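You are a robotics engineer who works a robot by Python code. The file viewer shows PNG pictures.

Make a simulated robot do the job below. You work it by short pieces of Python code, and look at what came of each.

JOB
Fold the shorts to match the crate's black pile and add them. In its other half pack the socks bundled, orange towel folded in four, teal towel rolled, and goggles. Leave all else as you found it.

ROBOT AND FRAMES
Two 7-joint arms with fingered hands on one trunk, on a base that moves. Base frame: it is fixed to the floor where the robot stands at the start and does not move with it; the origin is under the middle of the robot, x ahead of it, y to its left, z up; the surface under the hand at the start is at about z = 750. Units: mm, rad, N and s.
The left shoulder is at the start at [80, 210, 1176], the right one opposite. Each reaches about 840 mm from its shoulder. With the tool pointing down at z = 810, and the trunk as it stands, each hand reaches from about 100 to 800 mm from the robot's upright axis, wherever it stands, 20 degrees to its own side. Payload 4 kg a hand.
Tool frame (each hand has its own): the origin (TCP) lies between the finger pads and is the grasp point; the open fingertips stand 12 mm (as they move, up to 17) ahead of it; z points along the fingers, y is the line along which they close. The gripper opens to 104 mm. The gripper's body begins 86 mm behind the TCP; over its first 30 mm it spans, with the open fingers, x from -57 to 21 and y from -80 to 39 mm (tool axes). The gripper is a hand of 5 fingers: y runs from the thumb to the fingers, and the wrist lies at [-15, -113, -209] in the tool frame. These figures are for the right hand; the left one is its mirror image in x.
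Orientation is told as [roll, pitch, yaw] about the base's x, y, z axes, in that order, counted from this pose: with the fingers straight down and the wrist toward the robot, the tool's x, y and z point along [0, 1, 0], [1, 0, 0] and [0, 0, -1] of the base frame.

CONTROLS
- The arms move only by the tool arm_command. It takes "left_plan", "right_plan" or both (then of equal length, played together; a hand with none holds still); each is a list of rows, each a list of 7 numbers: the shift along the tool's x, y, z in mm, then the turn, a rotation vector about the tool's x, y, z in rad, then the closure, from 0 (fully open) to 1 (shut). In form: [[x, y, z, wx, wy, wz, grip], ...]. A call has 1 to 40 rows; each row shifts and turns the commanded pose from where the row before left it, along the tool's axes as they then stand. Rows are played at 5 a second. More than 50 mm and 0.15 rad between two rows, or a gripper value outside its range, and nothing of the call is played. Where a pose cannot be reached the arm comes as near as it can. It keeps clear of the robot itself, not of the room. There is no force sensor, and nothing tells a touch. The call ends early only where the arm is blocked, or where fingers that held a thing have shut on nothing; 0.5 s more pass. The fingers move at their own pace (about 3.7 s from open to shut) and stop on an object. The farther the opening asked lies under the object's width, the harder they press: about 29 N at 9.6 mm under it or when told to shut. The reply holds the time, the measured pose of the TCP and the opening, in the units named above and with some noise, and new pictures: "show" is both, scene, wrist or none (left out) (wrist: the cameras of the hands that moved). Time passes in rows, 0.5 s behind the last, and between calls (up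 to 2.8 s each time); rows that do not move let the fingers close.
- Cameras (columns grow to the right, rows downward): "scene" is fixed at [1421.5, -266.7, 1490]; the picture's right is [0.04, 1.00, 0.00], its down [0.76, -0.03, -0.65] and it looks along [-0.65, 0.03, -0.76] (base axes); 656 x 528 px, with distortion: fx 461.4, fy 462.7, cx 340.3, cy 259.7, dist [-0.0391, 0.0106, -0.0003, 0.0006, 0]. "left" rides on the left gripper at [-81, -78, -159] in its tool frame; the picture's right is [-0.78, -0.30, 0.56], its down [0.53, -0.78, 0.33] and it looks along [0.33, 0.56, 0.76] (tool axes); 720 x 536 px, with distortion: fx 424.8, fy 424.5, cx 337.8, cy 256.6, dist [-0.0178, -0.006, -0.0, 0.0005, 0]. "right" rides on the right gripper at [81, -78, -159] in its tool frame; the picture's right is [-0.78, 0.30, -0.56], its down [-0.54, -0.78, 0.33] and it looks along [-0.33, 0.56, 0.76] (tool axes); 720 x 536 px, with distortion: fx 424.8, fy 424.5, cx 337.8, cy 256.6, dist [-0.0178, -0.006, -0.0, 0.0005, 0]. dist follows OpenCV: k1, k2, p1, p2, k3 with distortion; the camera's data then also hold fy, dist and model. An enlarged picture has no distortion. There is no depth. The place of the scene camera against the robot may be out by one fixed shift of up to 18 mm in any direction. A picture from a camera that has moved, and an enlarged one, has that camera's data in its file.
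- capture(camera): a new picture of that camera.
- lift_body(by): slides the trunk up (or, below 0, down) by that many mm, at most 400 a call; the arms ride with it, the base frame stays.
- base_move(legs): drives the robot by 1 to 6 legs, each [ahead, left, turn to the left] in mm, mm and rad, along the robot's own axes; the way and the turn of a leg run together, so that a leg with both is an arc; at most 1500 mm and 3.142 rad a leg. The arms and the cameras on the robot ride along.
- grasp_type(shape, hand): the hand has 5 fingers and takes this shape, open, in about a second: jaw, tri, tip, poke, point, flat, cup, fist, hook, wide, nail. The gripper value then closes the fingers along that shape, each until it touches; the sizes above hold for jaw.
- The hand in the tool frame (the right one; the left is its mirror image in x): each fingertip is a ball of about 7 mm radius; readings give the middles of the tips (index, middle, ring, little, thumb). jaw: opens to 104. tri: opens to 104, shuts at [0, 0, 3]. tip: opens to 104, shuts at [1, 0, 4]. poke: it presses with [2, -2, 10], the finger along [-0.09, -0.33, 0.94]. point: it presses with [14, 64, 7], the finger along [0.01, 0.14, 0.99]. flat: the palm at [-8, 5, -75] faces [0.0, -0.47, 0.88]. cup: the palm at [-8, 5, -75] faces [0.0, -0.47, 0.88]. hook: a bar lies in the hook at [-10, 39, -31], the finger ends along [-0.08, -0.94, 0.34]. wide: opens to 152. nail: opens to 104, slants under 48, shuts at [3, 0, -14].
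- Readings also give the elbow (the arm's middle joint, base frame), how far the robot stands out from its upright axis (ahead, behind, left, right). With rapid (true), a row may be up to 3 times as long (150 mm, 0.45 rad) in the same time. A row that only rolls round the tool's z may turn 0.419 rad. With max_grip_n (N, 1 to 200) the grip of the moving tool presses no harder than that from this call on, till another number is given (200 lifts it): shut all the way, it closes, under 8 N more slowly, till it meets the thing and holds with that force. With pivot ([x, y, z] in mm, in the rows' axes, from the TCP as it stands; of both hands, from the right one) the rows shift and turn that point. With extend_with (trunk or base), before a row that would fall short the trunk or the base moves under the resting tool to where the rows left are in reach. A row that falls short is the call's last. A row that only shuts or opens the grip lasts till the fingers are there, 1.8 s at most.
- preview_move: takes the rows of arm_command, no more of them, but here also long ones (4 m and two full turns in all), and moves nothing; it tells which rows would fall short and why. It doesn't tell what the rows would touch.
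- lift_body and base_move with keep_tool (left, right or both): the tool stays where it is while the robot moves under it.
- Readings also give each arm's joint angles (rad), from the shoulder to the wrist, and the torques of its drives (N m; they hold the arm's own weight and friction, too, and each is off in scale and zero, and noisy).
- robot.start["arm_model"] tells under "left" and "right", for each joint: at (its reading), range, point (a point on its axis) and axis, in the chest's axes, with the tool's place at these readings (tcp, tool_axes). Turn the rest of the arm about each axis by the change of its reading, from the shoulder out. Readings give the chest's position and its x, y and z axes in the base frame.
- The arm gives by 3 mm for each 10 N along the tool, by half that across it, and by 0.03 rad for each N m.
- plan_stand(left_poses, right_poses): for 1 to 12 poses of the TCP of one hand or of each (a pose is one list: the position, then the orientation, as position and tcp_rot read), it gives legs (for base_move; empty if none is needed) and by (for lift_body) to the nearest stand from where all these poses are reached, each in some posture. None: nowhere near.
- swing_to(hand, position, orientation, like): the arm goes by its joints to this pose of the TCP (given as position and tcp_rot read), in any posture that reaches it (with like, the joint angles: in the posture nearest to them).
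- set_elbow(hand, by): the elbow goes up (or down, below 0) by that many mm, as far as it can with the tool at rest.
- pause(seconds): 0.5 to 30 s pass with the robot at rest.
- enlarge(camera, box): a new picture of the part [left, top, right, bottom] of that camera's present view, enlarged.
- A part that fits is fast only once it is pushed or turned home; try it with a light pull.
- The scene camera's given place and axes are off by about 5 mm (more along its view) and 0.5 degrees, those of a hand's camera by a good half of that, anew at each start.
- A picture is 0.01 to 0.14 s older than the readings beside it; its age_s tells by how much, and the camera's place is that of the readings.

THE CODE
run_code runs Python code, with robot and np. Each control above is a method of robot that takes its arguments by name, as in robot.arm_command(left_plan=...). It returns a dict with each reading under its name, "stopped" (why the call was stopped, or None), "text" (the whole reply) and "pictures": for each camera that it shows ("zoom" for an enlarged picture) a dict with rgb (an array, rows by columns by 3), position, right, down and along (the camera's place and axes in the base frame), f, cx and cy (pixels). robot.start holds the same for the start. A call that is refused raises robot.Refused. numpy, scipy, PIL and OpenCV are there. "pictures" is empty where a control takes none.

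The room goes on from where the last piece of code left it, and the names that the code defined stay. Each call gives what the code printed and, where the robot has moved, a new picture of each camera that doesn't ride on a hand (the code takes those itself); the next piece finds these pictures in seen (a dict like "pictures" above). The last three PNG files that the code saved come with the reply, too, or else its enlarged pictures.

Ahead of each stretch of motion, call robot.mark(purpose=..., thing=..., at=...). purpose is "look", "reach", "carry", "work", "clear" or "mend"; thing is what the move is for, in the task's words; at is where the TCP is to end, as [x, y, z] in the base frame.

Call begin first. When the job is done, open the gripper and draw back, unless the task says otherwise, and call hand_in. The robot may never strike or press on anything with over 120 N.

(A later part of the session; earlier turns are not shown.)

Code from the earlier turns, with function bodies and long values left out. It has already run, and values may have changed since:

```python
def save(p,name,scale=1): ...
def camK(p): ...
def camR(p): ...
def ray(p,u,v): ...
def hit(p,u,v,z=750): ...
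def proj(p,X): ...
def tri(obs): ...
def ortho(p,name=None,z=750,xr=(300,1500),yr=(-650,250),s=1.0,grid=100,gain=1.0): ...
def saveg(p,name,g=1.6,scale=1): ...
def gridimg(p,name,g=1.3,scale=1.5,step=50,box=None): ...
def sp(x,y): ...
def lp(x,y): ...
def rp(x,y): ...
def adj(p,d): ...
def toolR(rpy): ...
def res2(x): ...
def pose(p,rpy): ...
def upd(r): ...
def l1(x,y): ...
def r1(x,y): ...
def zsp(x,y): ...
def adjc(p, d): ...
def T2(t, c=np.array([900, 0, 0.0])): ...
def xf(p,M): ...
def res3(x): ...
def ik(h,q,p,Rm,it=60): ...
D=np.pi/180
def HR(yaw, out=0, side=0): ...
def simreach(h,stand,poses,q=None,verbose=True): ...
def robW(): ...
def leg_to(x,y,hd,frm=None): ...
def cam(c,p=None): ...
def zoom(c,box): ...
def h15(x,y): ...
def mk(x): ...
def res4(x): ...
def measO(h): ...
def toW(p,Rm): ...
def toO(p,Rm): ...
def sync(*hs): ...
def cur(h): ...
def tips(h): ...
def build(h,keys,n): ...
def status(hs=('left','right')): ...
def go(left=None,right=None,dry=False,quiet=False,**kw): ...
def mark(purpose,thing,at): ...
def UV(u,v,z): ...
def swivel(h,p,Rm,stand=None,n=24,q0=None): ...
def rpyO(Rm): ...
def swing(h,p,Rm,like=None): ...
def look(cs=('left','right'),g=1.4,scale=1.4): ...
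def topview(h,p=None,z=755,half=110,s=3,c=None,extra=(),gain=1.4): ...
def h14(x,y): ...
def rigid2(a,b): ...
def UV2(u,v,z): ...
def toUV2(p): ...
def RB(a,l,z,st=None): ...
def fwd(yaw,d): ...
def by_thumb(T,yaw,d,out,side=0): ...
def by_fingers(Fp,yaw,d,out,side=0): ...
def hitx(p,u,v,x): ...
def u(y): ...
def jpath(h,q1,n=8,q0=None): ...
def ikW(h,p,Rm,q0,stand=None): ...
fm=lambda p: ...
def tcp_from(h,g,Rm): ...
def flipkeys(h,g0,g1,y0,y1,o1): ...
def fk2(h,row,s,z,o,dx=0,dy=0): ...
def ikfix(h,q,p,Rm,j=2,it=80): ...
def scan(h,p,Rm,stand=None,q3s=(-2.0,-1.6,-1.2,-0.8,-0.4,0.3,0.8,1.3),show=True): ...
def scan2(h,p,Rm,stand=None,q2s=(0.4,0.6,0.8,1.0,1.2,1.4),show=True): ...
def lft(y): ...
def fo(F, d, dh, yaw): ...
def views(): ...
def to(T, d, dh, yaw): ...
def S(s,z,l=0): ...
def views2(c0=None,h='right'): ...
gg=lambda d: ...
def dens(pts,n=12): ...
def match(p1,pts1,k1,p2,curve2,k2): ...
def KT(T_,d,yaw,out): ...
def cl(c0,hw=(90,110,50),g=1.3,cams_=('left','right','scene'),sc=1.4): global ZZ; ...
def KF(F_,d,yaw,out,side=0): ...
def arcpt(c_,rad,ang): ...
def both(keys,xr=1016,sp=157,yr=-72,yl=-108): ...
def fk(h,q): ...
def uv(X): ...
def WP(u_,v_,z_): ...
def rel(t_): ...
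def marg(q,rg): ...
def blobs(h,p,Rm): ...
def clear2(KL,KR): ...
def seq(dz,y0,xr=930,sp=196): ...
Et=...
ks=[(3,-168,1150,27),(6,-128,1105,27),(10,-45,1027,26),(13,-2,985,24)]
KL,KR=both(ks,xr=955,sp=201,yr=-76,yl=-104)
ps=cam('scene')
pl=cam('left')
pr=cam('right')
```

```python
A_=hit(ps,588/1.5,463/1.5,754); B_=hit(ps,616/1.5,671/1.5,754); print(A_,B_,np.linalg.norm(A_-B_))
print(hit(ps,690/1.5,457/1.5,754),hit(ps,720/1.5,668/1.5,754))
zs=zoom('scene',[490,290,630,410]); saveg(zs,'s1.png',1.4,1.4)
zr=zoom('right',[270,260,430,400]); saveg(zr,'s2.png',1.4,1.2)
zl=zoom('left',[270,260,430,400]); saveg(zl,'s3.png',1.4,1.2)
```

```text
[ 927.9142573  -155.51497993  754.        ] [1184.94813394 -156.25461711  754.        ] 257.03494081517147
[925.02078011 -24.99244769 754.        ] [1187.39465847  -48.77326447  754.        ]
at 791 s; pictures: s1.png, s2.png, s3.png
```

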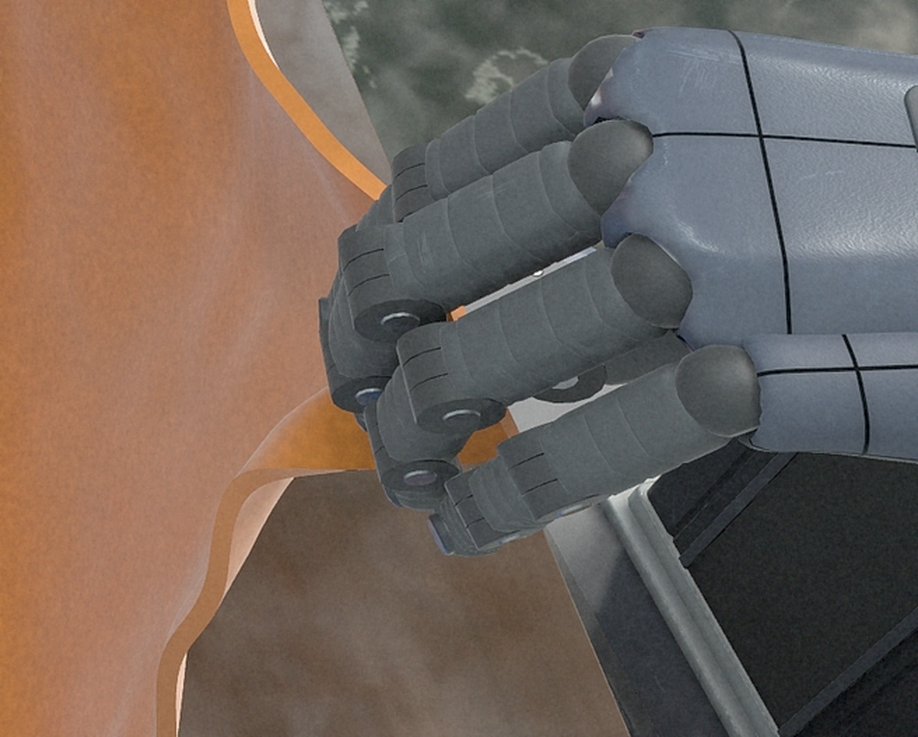

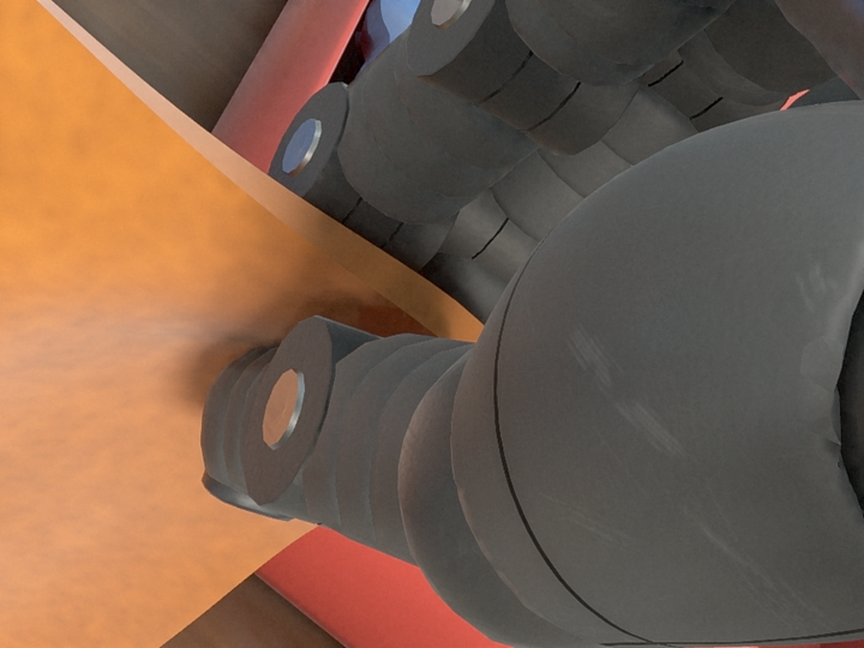

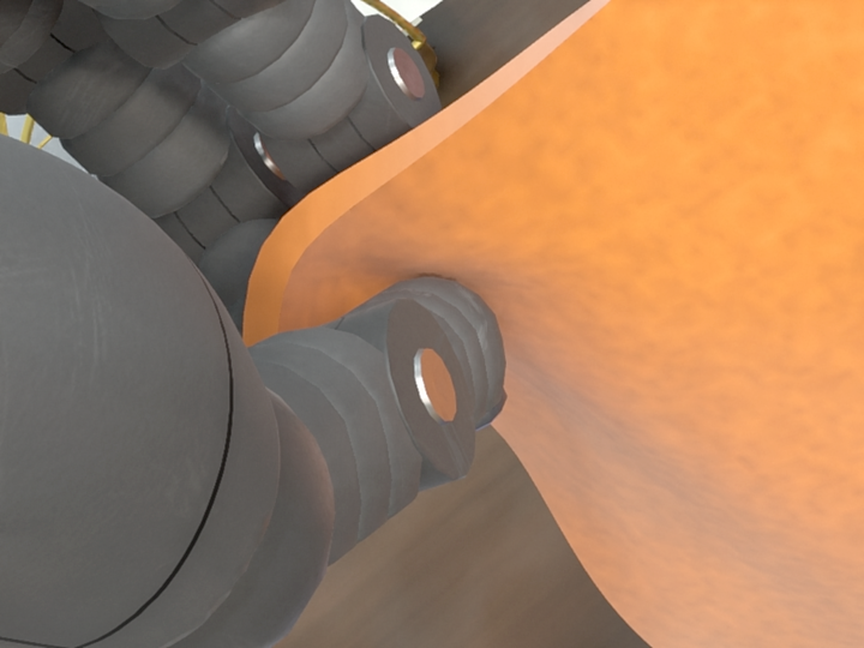

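```python
Dc=np.array([929.5,-155.5,755.]); ex=np.array([1.,0,0]); ey=np.array([0,1.,0])
def fold1(keys,vf=180,ur=24,ul=227):
    KR=[];KL=[]
    for n_,dx,z_,o_,sd,toe in keys:
        KR.append((n_,WP(ur,vf-dx,z_),HR(-90+toe,o_,sd),1.0)); KL.append((n_,WP(ul,vf-dx,z_),HR(-90-toe,o_,-sd),1.0))
    return KL,KR
KL,KR=fold1([(4,-28,927,20,5,14),(7,20,918,12,9,13),(10,75,892,3,12,11),(13,122,836,-6,13,9),(16,146,792,-11,13,8)])
print(clear2(KL,KR)); go(left=KL,right=KR,dry=True)
```

```text
[(54, 202), (59, 202), (64, 203), (69, 203), (72, 203), (75, 203), (79, 203), (80, 203), (82, 203), (83, 203), (82, 203), (81, 203), (80, 203), (79, 203), (77, 203), (76, 203)]
left max step 32.6 rot 0.054
right max step 32.6 rot 0.054
every row is in reach
left fingertips at the last pose, as now bent (base frame): [[1174.0, -116.0, 788.0], [1192.0, -113.0, 788.0], [1209.0, -113.0, 786.0], [1225.0, -118.0, 794.0], [1182.0, -102.0, 793.0]]
right fingertips at the last pose, as now bent (base frame): [[990.0, -117.0, 787.0], [974.0, -119.0, 783.0], [957.0, -117.0, 786.0], [940.0, -124.0, 793.0], [981.0, -104.0, 790.0]]
left model: max err 0.2 lowest elbow [1410.  444. 1054.] last elbow [1376.  198. 1067.] q [ 0.75  1.19 -1.69  1.26  1.31 -0.86  0.32]
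right model: max err 0.2 lowest elbow [ 617.   35. 1125.] last elbow [ 617.   35. 1125.] q [ 0.46  1.37 -1.95  1.42  1.03 -0.77  1.29]
at 791 s; pictures: scene
```

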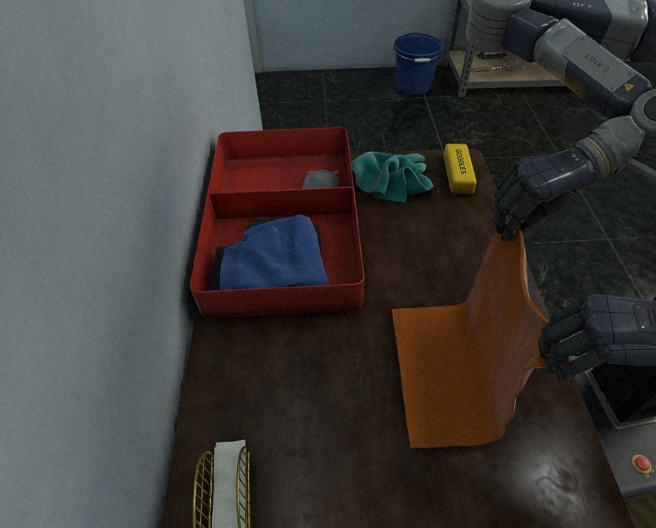

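```python
mark('work','orange towel',KR[-1][1])
go(left=KL,right=KR)
ps=cam('scene'); pl=cam('left'); pr=cam('right')
zs=zoom('scene',[360,270,580,470]); saveg(zs,'s.png',1.3,1.5); saveg(pl,'l.png',1.2,1.2); saveg(pr,'r.png',1.2,1.2)
```

```text
left at [1153.9 -119.5  792.6] off [-2.6  2.   0.6] rot off [0.2 0.3 0.3] open 3.6 elbow [1377.  201. 1069.] q [ 0.77  1.19 -1.7   1.3   1.3  -0.86  0.35] tq [0.97, 11.31, 4.92, 3.02, -0.19, 0.83, 0.0]
   tips [[-5.2, 11.2, 4.9], [10.5, 5.8, 2.4], [27.9, 4.5, 0.1], [41.9, 5.1, -11.9], [-1.2, -4.5, 0.9]] low z [780.  779.8 778.3 786.4 785.9]
right at [ 954.8 -121.3  791.1] off [ 1.3  0.2 -0.9] rot off [-0.1  0.   0.1] open 0.0 elbow [ 615.   34. 1124.] q [ 0.46  1.36 -1.95  1.43  1.   -0.78  1.31] tq [0.65, 11.97, 6.95, 1.56, -0.31, 0.54, 0.04]
   tips [[4.1, 5.9, 5.0], [-11.7, 4.9, 4.8], [-27.4, 0.0, -0.1], [-42.9, 0.8, -12.3], [-0.4, -8.2, 4.1]] low z [779.1 776.  778.1 786.1 781.6]
t 794.4 chest z 1178.0
at 794 s; pictures: scene, s.png, l.png, r.png
```

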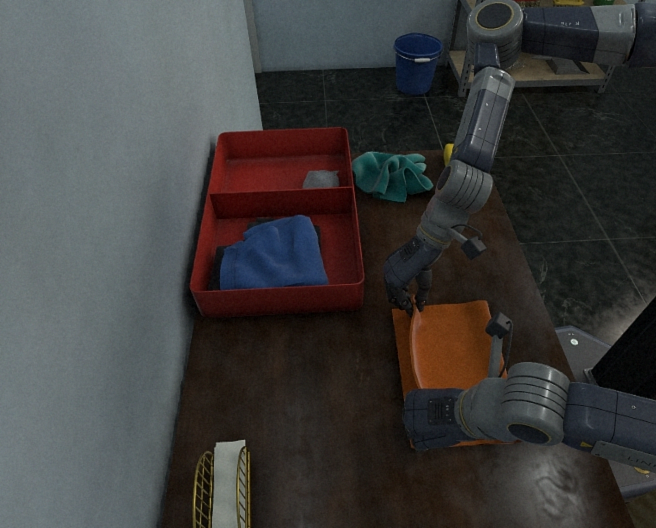

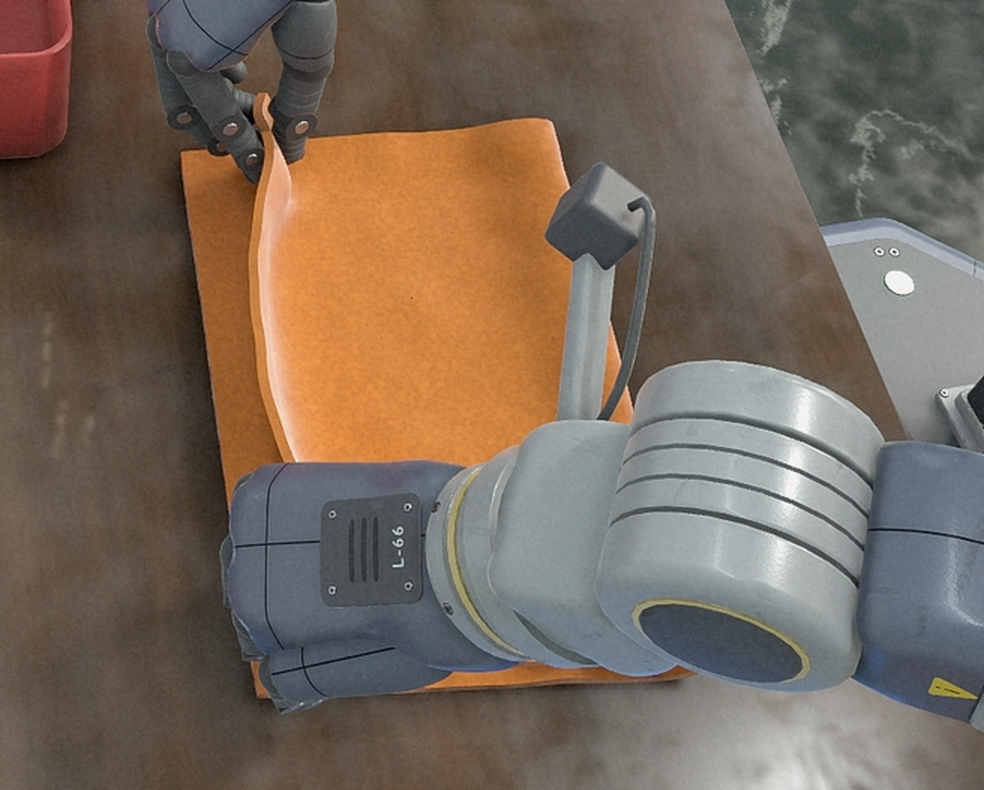

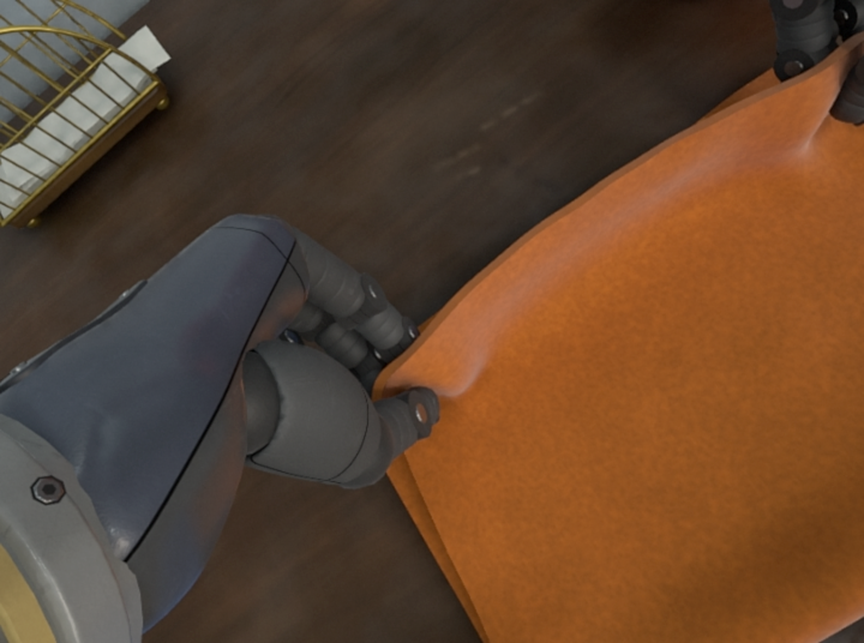

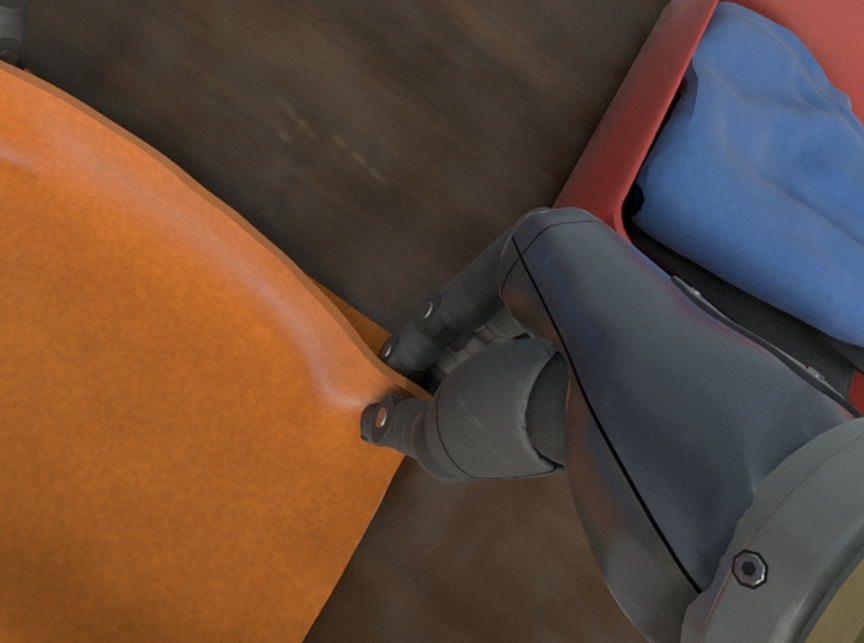

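```python
print('far corners',uv(hit(zs,181/1.5,152/1.5,754)),uv(hit(zs,256/1.5,696/1.5,754)))
for z_ in (762,770): print('fold',uv(hit(zs,554/1.5,123/1.5,z_)),uv(hit(zs,697/1.5,674/1.5,z_-5)))
X_=match(zs,[(263,97),(267,160),(256,220),(253,300),(262,380),(288,455)],1.5,pr,[(0,62),(70,97),(140,143),(210,193),(280,255),(340,322),(380,366),(425,393)],1.2)
print([uv(x_) for x_ in X_])
# top-ply side edges
X2=tri([(pl,408/1.2,455/1.2),(pl,408/1.2,455/1.2+1e-3)]) if 0 else None
for (a,b) in ((408,457),(445,545),(484,640)): print('L top',[uv(hit(pl,a/1.2,b/1.2,z_)) for z_ in (765,775)])
for (a,b) in ((386,473),(430,555),(478,640)): print('L bot',uv(hit(pl,a/1.2,b/1.2,754)))
for (a,b) in ((404,457),(375,515),(305,640)): print('R top',[uv(hit(pr,a/1.2,b/1.2,z_)) for z_ in (754,765,775)])
```

```text
far corners [-6.00e-01  1.00e-01  7.54e+02] [ 2.561e+02 -4.000e-01  7.540e+02]
fold [ -3.7 181.2 762. ] [256.5 173.3 757. ]
fold [  1.8 177.9 770. ] [259.  170.1 765. ]
(263, 97) [ 950.2 -123.7  821.1] 4.13 [425. 393.]
(267, 160) [ 968.1 -125.   802.8] 0.22 [380. 366.]
(256, 220) [ 994.5 -133.1  795.4] 0.02 [330. 311.]
(253, 300) [1033.7 -140.2  794.7] 0.32 [257. 234.]
(262, 380) [1071.8 -141.9  795.5] 0.21 [175. 168.]
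(288, 455) [1108.7 -137.4  802.8] 0.16 [ 76. 101.]
[array([ 20.7,  31.8, 821.1]), array([ 38.6,  30.5, 802.8]), array([ 65. ,  22.4, 795.4]), array([104.2,  15.3, 794.7]), array([142.3,  13.6, 795.5]), array([179.2,  18.1, 802.8])]
L top [array([243.3,  48.7, 765. ]), array([240.9,  50.6, 775. ])]
L top [array([248.8,  85.7, 765. ]), array([246.1,  85.9, 775. ])]
L top [array([254.3, 120.6, 765. ]), array([251.4, 119.2, 775. ])]
L bot [258.4  46.8 754. ]
L bot [259.4  85.4 754. ]
L bot [259.6 121.  754. ]
R top [array([  2. ,  42.4, 754. ]), array([  4.8,  44.5, 765. ]), array([  7.3,  46.5, 775. ])]
R top [array([-1.00e-01,  6.91e+01,  7.54e+02]), array([  2.8,  69.9, 765. ]), array([  5.4,  70.7, 775. ])]
R top [array([ -1.5, 120.5, 754. ]), array([  1.5, 118.8, 765. ]), array([  4.1, 117.2, 775. ])]
at 794 s; pictures: none, as the robot has not moved
```

```python
TR=tips('right')[4]; TL=tips('left')[4]; print(uv(TR),uv(TL))
tr=WP(24,42,768); tl=WP(228,47,768)
def kk(T,yaw,d,o,s): return by_thumb(T,yaw,d,o,s)
KR=[(3,kk(tr,-82,15,-4,13)[0],HR(-82,-4,13),1.0)]; KL=[(3,kk(tl,-98,15,-4,-13)[0],HR(-98,-4,-13),1.0)]
KR+=[(11,*kk(tr,-82,58,20,13)),(15,*kk(tr+[0,8,55],-82,62,20,13))]
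KL+=[(11,*kk(tl,-98,58,20,-13)),(15,*kk(tl+[0,8,55],-98,62,20,-13))]
print(clear2(KL,KR)); go(left=KL,right=KR,dry=True)
mark('clear','orange towel',KR[-1][1])
go(left=KL,right=KR,max_grip_n=200)
ps=cam('scene'); pl=cam('left'); pr=cam('right')
zs=zoom('scene',[360,270,580,470]); saveg(zs,'s.png',1.3,1.5); saveg(pl,'l.png',1.2,1.2); saveg(pr,'r.png',1.2,1.2)
```

```text
[ 24.3  42.9 788.6] [223.9  40.7 792.9]
[(77, 203), (78, 203), (78, 203), (79, 203), (79, 203), (80, 203), (79, 203), (79, 203), (78, 203), (78, 203), (76, 202), (76, 202), (76, 202), (76, 202), (76, 202)]
left max step 18.6 rot 0.052
right max step 18.6 rot 0.052
every row is in reach
left fingertips at the last pose, as now bent (base frame): [[1176.0, -125.0, 838.0], [1193.0, -121.0, 835.0], [1210.0, -120.0, 832.0], [1227.0, -118.0, 840.0], [1182.0, -109.0, 835.0]]
right fingertips at the last pose, as now bent (base frame): [[991.0, -132.0, 835.0], [975.0, -134.0, 831.0], [958.0, -129.0, 830.0], [940.0, -130.0, 838.0], [984.0, -119.0, 830.0]]
left model: max err 0.1 lowest elbow [1360.  303.  972.] last elbow [1376.  304.  990.] q [ 1.12  0.88 -1.7   1.64  0.59 -0.53  0.61]
right model: max err 0.1 lowest elbow [ 601.   79. 1031.] last elbow [ 590.   70. 1058.] q [ 0.6   1.13 -1.95  1.71 -0.01 -1.04  1.84]
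left at [1155.5 -126.   837.8] off [-1.1  2.8  1.7] rot off [0.3 0.2 0.3] open 46.9 elbow [1375.  308.  989.] q [ 1.13  0.88 -1.7   1.66  0.59 -0.55  0.61] tq [-0.21, 7.34, 4.72, 4.76, -0.24, 1.26, -0.1]
   tips [[-5.6, 31.3, 4.5], [11.3, 31.4, 4.0], [28.7, 30.3, 0.2], [42.5, 32.0, -12.2], [0.4, -32.2, 3.4]] low z [838.2 834.9 834.  842.8 817. ]
right at [ 955.3 -133.2  836. ] off [ 0.8  0.6 -0.1] rot off [ 0.  -0.   0.3] open 47.4 elbow [ 589.   70. 1058.] q [ 0.6   1.13 -1.94  1.72 -0.01 -1.04  1.84] tq [-0.15, 9.11, 6.63, 3.4, -0.77, 0.17, 0.02]
   tips [[5.8, 31.4, 4.1], [-11.2, 31.0, 4.3], [-28.2, 31.2, -0.1], [-43.3, 33.2, -11.5], [-0.1, -31.6, 2.9]] low z [837.  832.8 833.1 840.8 815.8]
t 798.0 chest z 1178.0
at 798 s; pictures: scene, s.png, l.png, r.png
```

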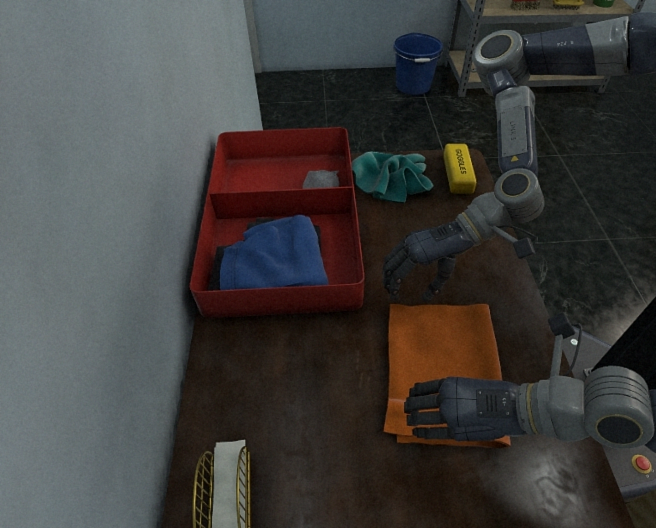

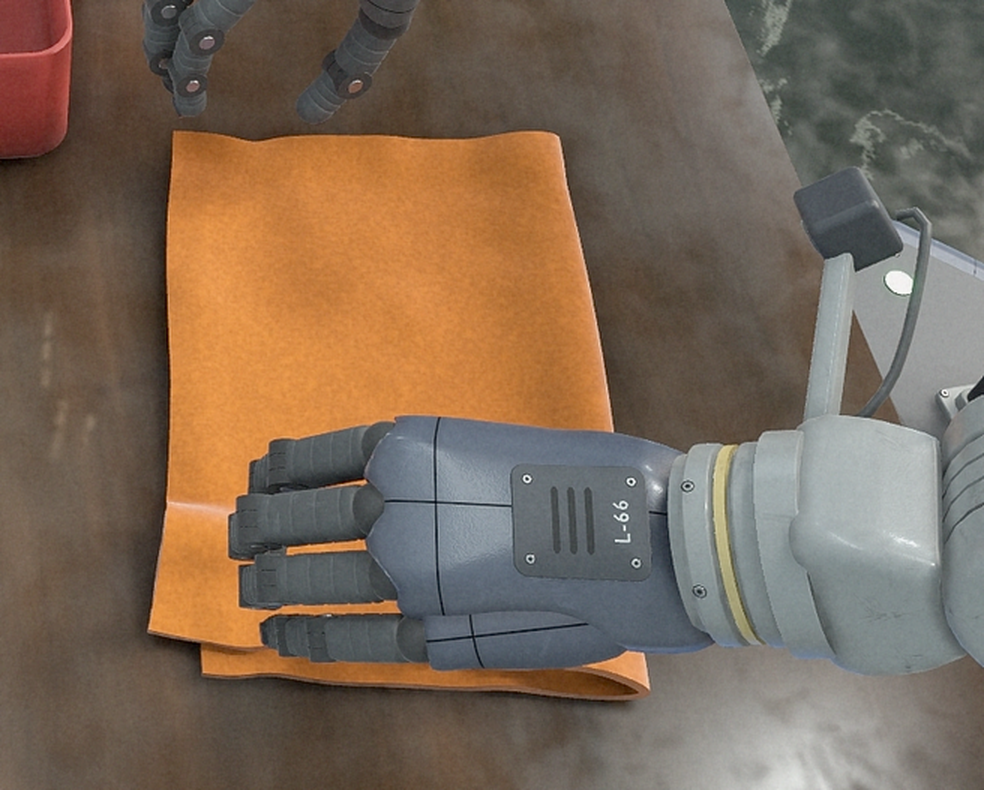

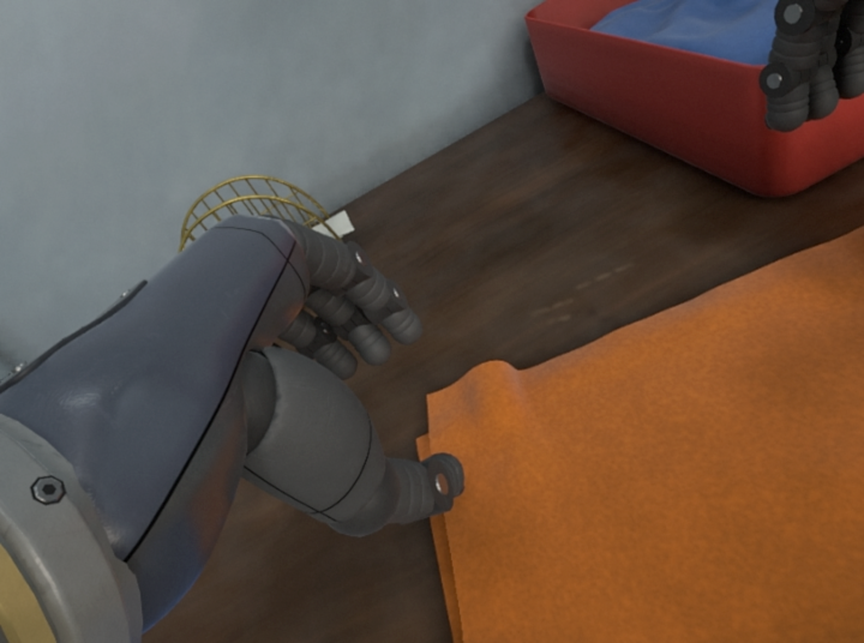

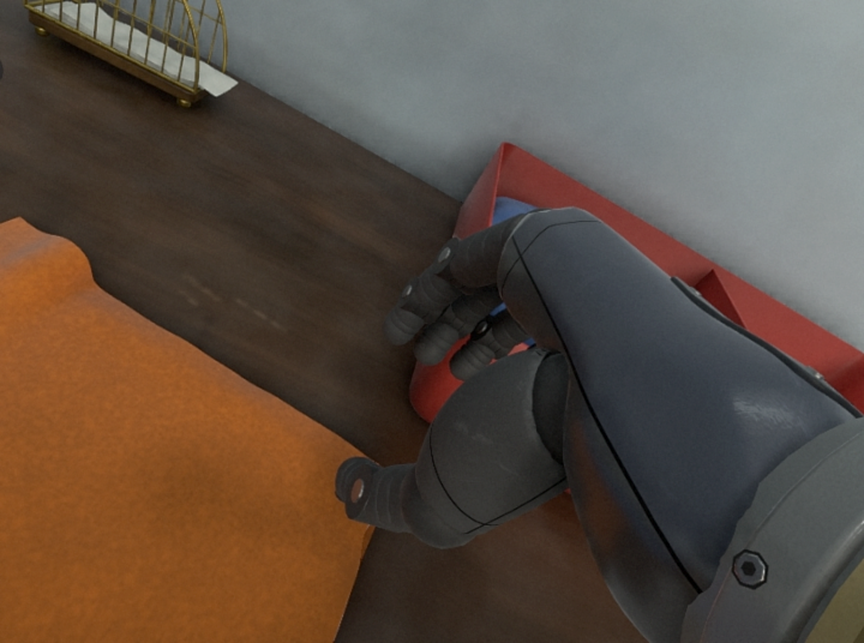

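```python
k=1.5
print('top R corner',uv(hit(zs,174/k,131/k,765)),'top L corner',uv(hit(zs,148/k,631/k,758)),'bot L corner',uv(hit(zs,202/k,672/k,754)))
print('fold R',uv(hit(zs,558/k,135/k,765)),'fold L',uv(hit(zs,650/k,690/k,760)))
print('tri top L',uv(tri([(zs,148/k,631/k),(pl,427/1.2,395/1.2),(pr,20/1.2,217/1.2)])[0]),'tri bot L',uv(tri([(zs,202/k,672/k),(pl,416/1.2,438/1.2)])[0]))
for a,b in ((168,200),(168,300),(168,400),(167,500)): print(uv(hit(zs,a/k,b/k,758)))
z2=zoom('scene',[370,390,530,470]); saveg(z2,'s1.png',1.3,1.5)
z3=zoom('left',[300,270,500,420]); saveg(z3,'s2.png',1.3,1.3)
z4=zoom('scene',[370,280,500,340]); saveg(z4,'s3.png',1.3,1.5)
```

```text
top R corner [ -5.4  -3.6 765. ] top L corner [230.3 -40.4 758. ] bot L corner [245.9 -20.4 754. ]
fold R [  5.4 180.1 765. ] fold L [262.6 152.  760. ]
tri top L [232.5 -40.4 761.7] tri bot L [247.7 -20.4 757.1]
[ 29.   -9.8 758. ]
[ 82.1 -15.8 758. ]
[131.  -21.3 758. ]
[176.3 -26.8 758. ]
at 798 s; pictures: s1.png, s2.png, s3.png
```

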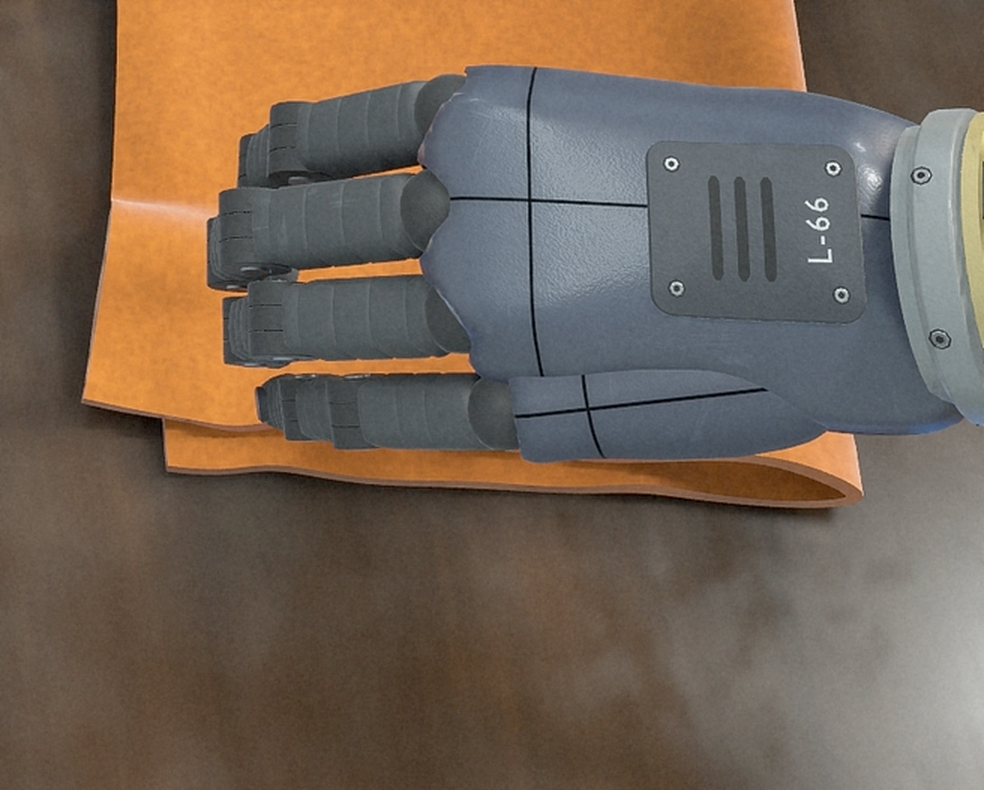

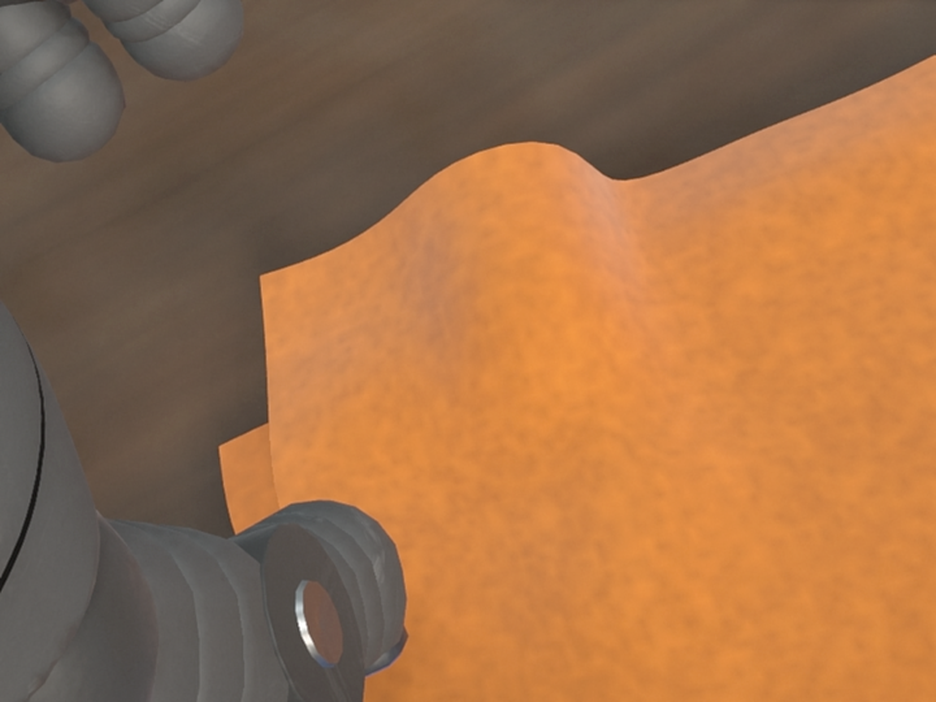

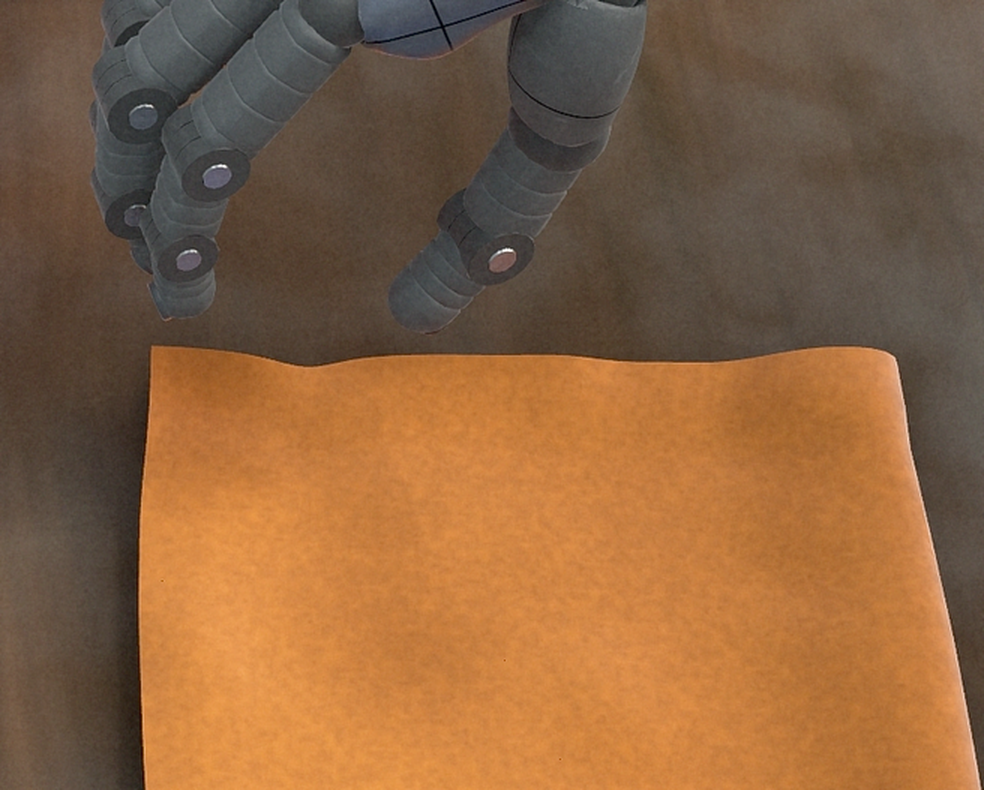

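```python
P0=WP(0,88,0); e2=np.array([np.cos(-6*D),np.sin(-6*D),0]); n2=np.array([-e2[1],e2[0],0])
def SP(s,z,t=0): return P0+s*e2+t*n2+np.array([0,0,z])
pa,Ra,ga=fo(SP(40,785,8),62,-5,-6)
KR=[(5,(940,-95,835),HR(-44,12,6),ga),(11,pa,Ra,ga)]
KL=[(11,(1310,-30,985),HR(-100,22,0),0.55)]
print(clear2(KL,KR)); go(left=KL,right=KR,dry=True)
```

```text
[(106, 221), (136, 240), (165, 258), (194, 277), (221, 295), (245, 312), (263, 332), (277, 352), (293, 374), (311, 397), (330, 422)]
left max step 21.4 rot 0.021
right max step 13.1 rot 0.142
every row is in reach
left fingertips at the last pose, as now bent (base frame): [[1324.0, -39.0, 994.0], [1340.0, -41.0, 994.0], [1357.0, -42.0, 997.0], [1373.0, -41.0, 1009.0], [1337.0, 19.0, 971.0]]
right fingertips at the last pose, as now bent (base frame): [[998.0, -49.0, 785.0], [997.0, -66.0, 785.0], [996.0, -83.0, 789.0], [995.0, -98.0, 801.0], [935.0, -51.0, 781.0]]
left model: max err 0.1 lowest elbow [1387.  314. 1001.] last elbow [1440.  433. 1182.] q [ 1.62  1.57 -1.74  1.96  1.41 -0.39  0.11]
right model: max err 0.0 lowest elbow [ 574.   71. 1078.] last elbow [ 637.   24. 1218.] q [ 0.41  1.65 -2.47  1.45  0.17  0.3   1.33]
at 798 s; pictures: scene
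```

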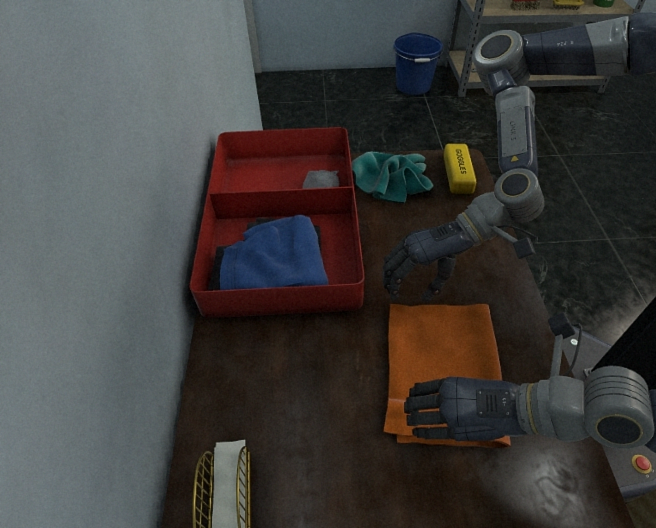

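```python
mark('reach','orange towel',pa)
go(left=KL,right=KR)
ps=cam('scene'); pr=cam('right')
zs=zoom('scene',[360,270,580,470]); saveg(zs,'s.png',1.3,1.5); saveg(pr,'r.png',1.2,1.4)
```

```text
left at [1308.2  -28.2  986.1] off [-1.8  1.8  1.1] rot off [0.2 0.4 0.4] open 47.0 elbow [1437.  437. 1188.] q [ 1.64  1.59 -1.74  1.98  1.42 -0.38  0.13] tq [1.0, 7.81, 4.88, 0.87, -0.04, 1.27, -0.06]
   tips [[-5.6, 31.3, 4.5], [11.3, 31.4, 4.0], [28.7, 30.3, 0.2], [42.5, 32.0, -12.2], [0.4, -32.2, 3.4]] low z [ 986.6  987.   989.9 1002.   964. ]
right at [939.9 -59.5 785.8] off [ 0.9  0.9 -0.7] rot off [-0.2 -0.   0.1] open 47.5 elbow [ 632.   25. 1216.] q [ 0.42  1.65 -2.45  1.46  0.13  0.29  1.35] tq [0.18, 11.44, 5.62, -1.01, 0.24, 0.22, 0.06]
   tips [[5.8, 31.4, 4.1], [-11.2, 31.0, 4.3], [-28.2, 31.2, -0.1], [-43.3, 33.2, -11.5], [-0.1, -31.6, 2.9]] low z [777.3 777.1 781.6 793.2 773.3]
t 800.8 chest z 1177.9
at 801 s; pictures: scene, s.png, r.png
```

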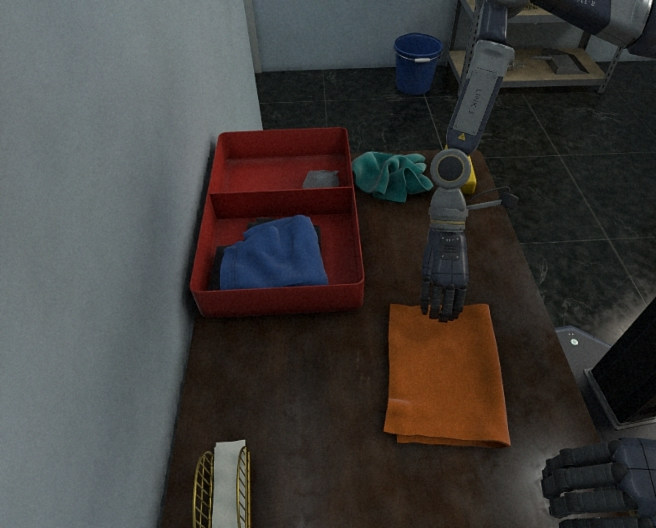

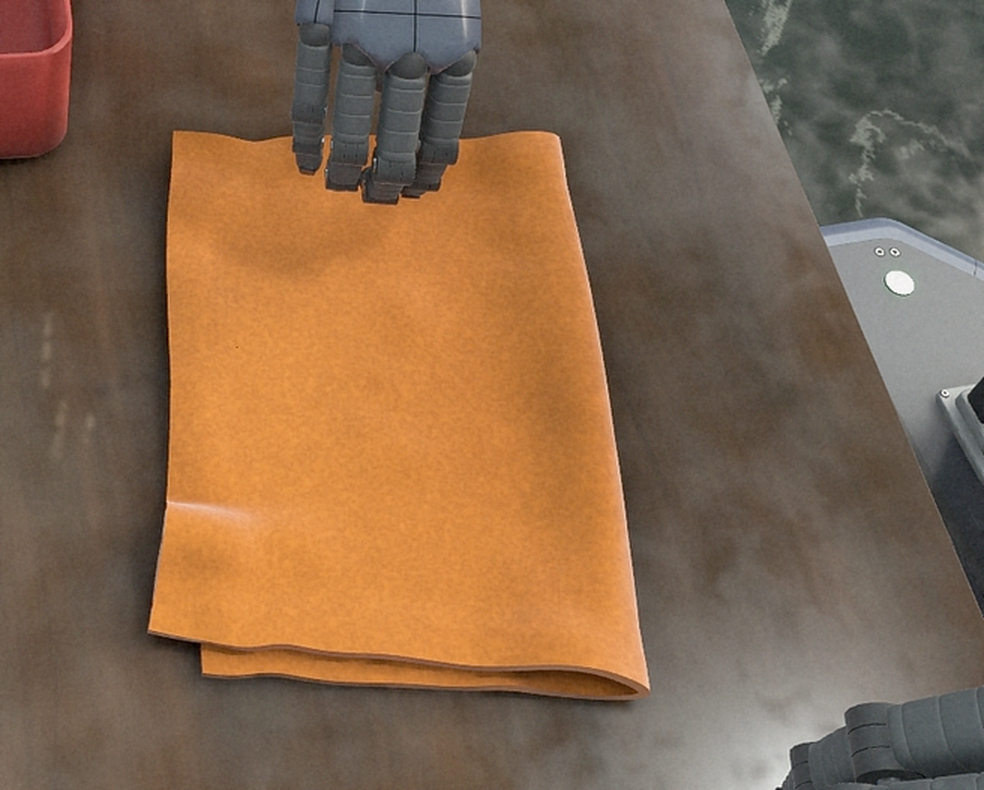

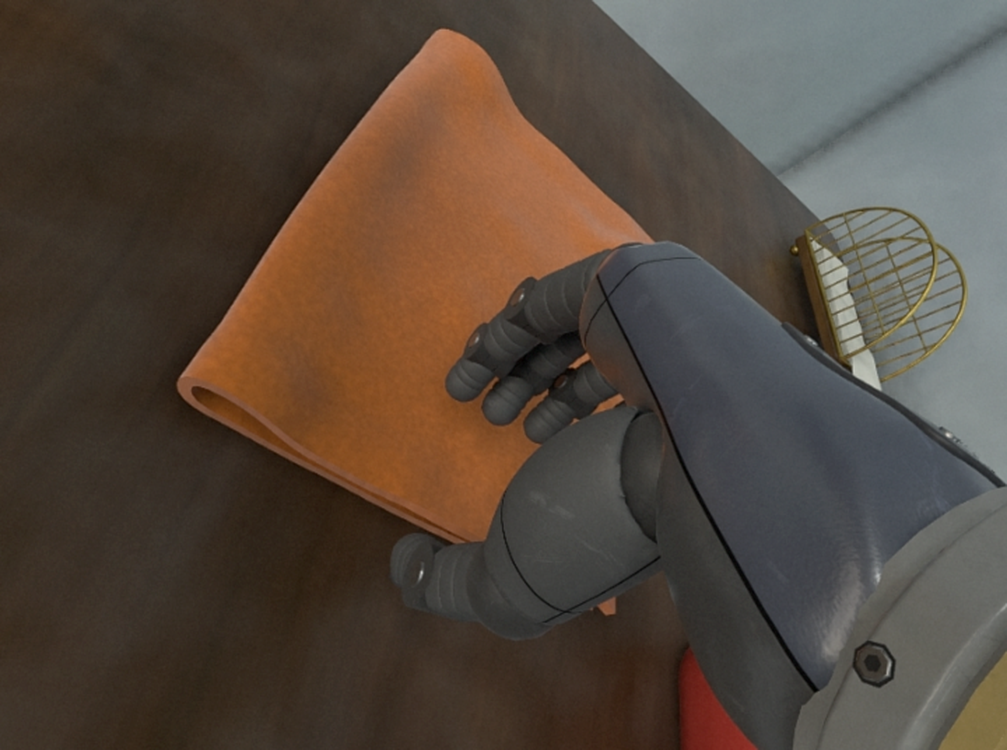

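```python
z3=zoom('right',[110,240,470,460]); saveg(z3,'s2.png',1.3,1.4)
def st(X): X=np.array(X)-P0; return np.round([X@e2,X@n2,X[2]],1)
for a,b in ((192,402),(260,438),(330,478),(400,516),(450,540)): print('bot',st(hit(pr,a/1.4,b/1.4,751)))
for a,b in ((400,505),(465,541),(615,612)): print('top',st(hit(pr,a/1.4,b/1.4,759)))
print([st(hit(zs,a/1.5,b/1.5,z_)) for a,b,z_ in ((174,131,765),(558,135,765),(148,631,758),(202,672,754),(650,690,760),(400,659,760),(400,681,754))])
```

```text
bot [1.00e-01 8.80e+01 7.51e+02]
bot [6.00e-01 6.45e+01 7.51e+02]
bot [2.00e-01 3.78e+01 7.51e+02]
bot [3.00e-01 8.80e+00 7.51e+02]
bot [  1.5 -13.3 751. ]
top [4.00e-01 1.37e+01 7.59e+02]
top [ 4.00e-01 -1.49e+01  7.59e+02]
top [  5. -92. 759.]
[array([  4.2, -91.7, 765. ]), array([ -4.2,  92.2, 765. ]), array([ 242.5, -103.6,  758. ]), array([255.9, -82.1, 754. ]), array([254.5,  91.1, 760. ]), array([248.3,  -4.8, 760. ]), array([254.8,  -4.4, 754. ])]
at 801 s; pictures: s2.png
```

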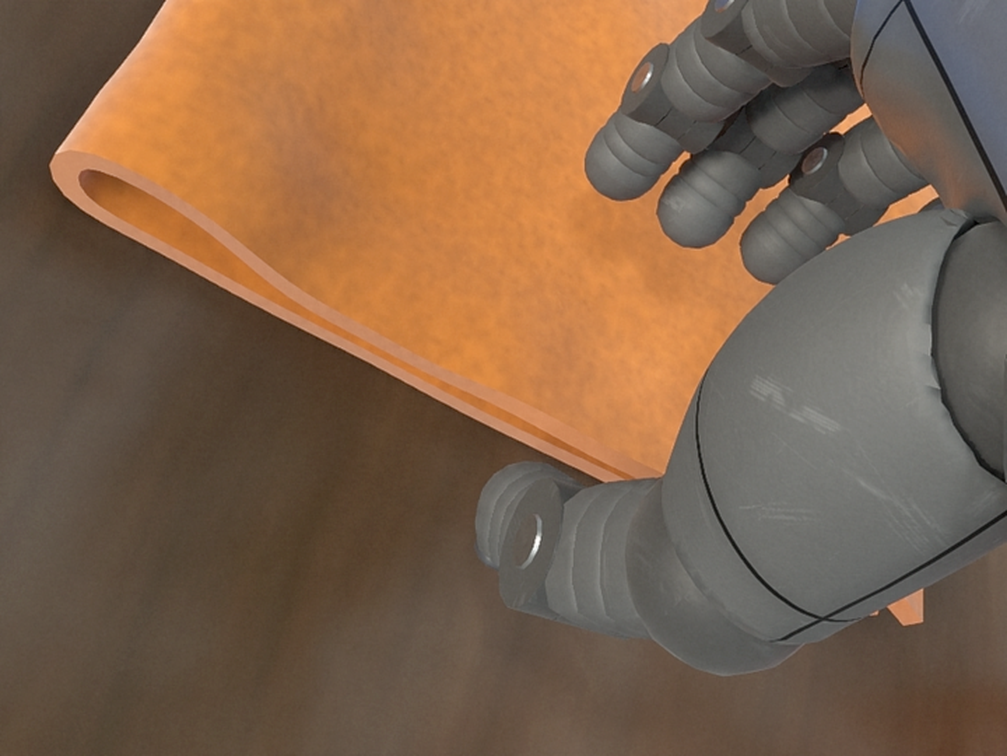

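```python
KR=[(3,*fo(SP(40,761,5),60,-6,-6)),(7,*fo(SP(40,761,5),40,-5,-6)),(10,*fo(SP(40,761,5),24,-3,-6)),(13,fo(SP(40,761,5),14,-1.5,-6)[0],HR(-6,6),1.0),(15,None,None,1.0)]
go(right=KR,dry=True)
go(right=KR,max_grip_n=14)
cl(SP(30,765,0),hw=(90,130,50),cams_=('right','scene'))
```

```text
right max step 11.6 rot 0.007
every row is in reach
right fingertips at the last pose, as now bent (base frame): [[1022.0, -54.0, 763.0], [1021.0, -71.0, 763.0], [1019.0, -88.0, 767.0], [1019.0, -103.0, 779.0], [959.0, -56.0, 757.0]]
right model: max err 0.2 lowest elbow [ 631.   24. 1181.] last elbow [ 649.   19. 1187.] q [ 0.37  1.55 -2.43  1.35  0.13  0.3   1.33]
right at [964.4 -65.5 764.8] off [2.  0.4 0.6] rot off [-0.2 -0.4  0.1] open 10.8 elbow [ 646.   19. 1187.] q [ 0.37  1.55 -2.43  1.36  0.13  0.29  1.33] tq [0.14, 10.84, 4.08, -0.63, 0.09, 0.09, -0.01]
   tips [[6.1, 11.8, 3.1], [-11.7, 10.8, 3.0], [-26.6, 7.5, -0.3], [-43.2, 9.9, -11.6], [0.9, -4.7, -0.3]] low z [756.  756.  759.  770.5 757.6]
t 804.3 chest z 1177.9
at 804 s; pictures: scene, s2.png, s3.png
```

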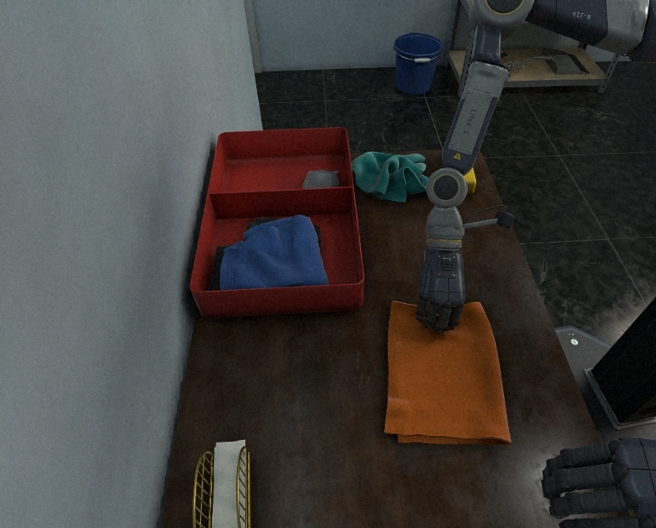

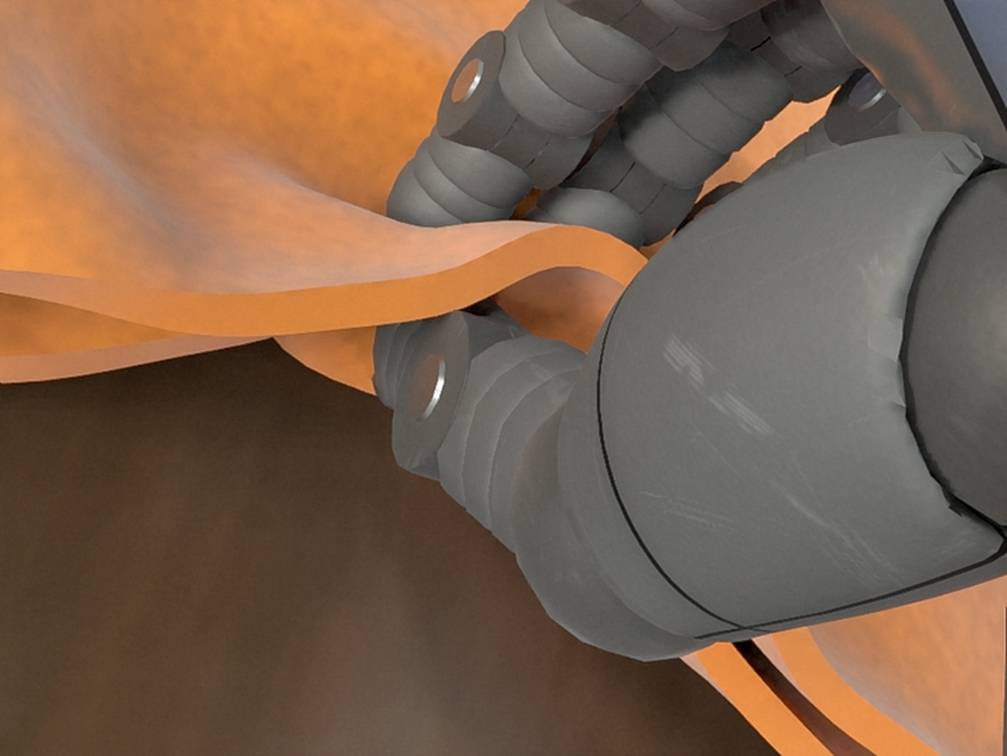

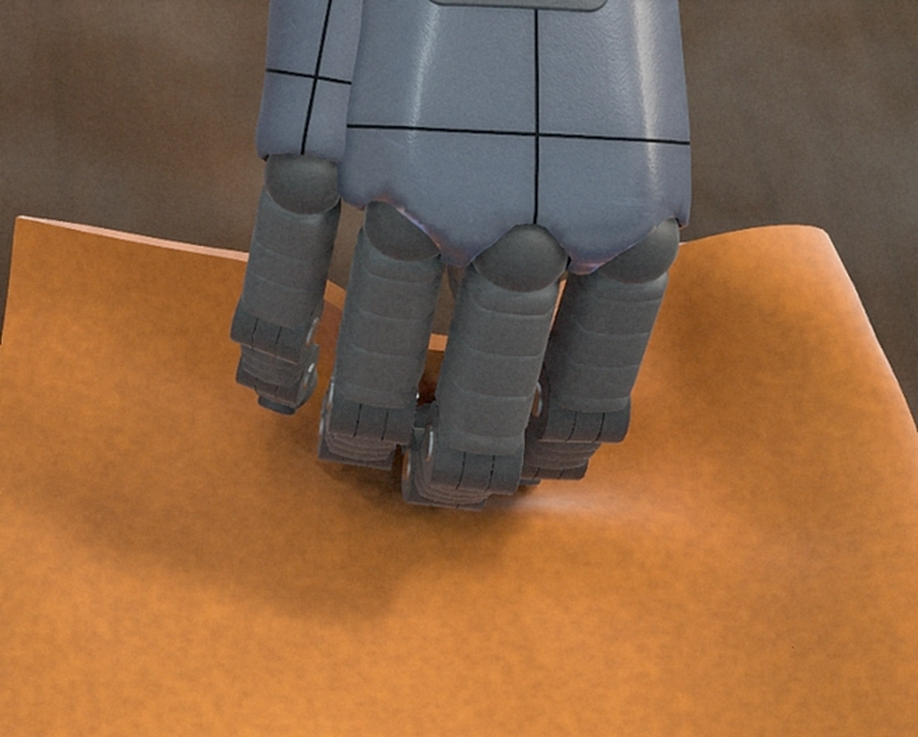

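```python
z3=zoom('right',[270,290,390,380]); saveg(z3,'s2.png',1.5,1.3)
pr=cam('right'); saveg(pr,'r.png',1.3,1.4)
ks=[(3,42,797,0),(6,76,842,-9),(9,126,858,-17),(12,176,838,-24),(15,210,805,-28)]
KR=[(n,SP(s,z,5),HR(-6,o),1.0) for n,s,z,o in ks]
go(right=KR+[(17,SP(226,778,5),HR(-6,-30),1.0)],dry=True)
```

```text
right max step 21.1 rot 0.052
right hand would fall short: row 17 (row 17: joint 4 at its end (1 is at the shoulder); short by 16.0 mm and 0.017 rad; the last pose is in reach with the trunk moved by -100.0 mm; with extend_with the robot looks for a place from which the rows are in reach)
right fingertips at the last pose, as now bent (base frame): [[1193.0, -66.0, 769.0], [1191.0, -83.0, 770.0], [1188.0, -99.0, 774.0], [1195.0, -115.0, 784.0], [1179.0, -70.0, 780.0]]
right model: max err 10.7 lowest elbow [ 932.   90. 1124.] last elbow [ 932.   90. 1124.] q [-0.65  1.33 -2.52  0.09 -0.56  1.12  2.48]
at 804 s; pictures: scene, s2.png, r.png
```

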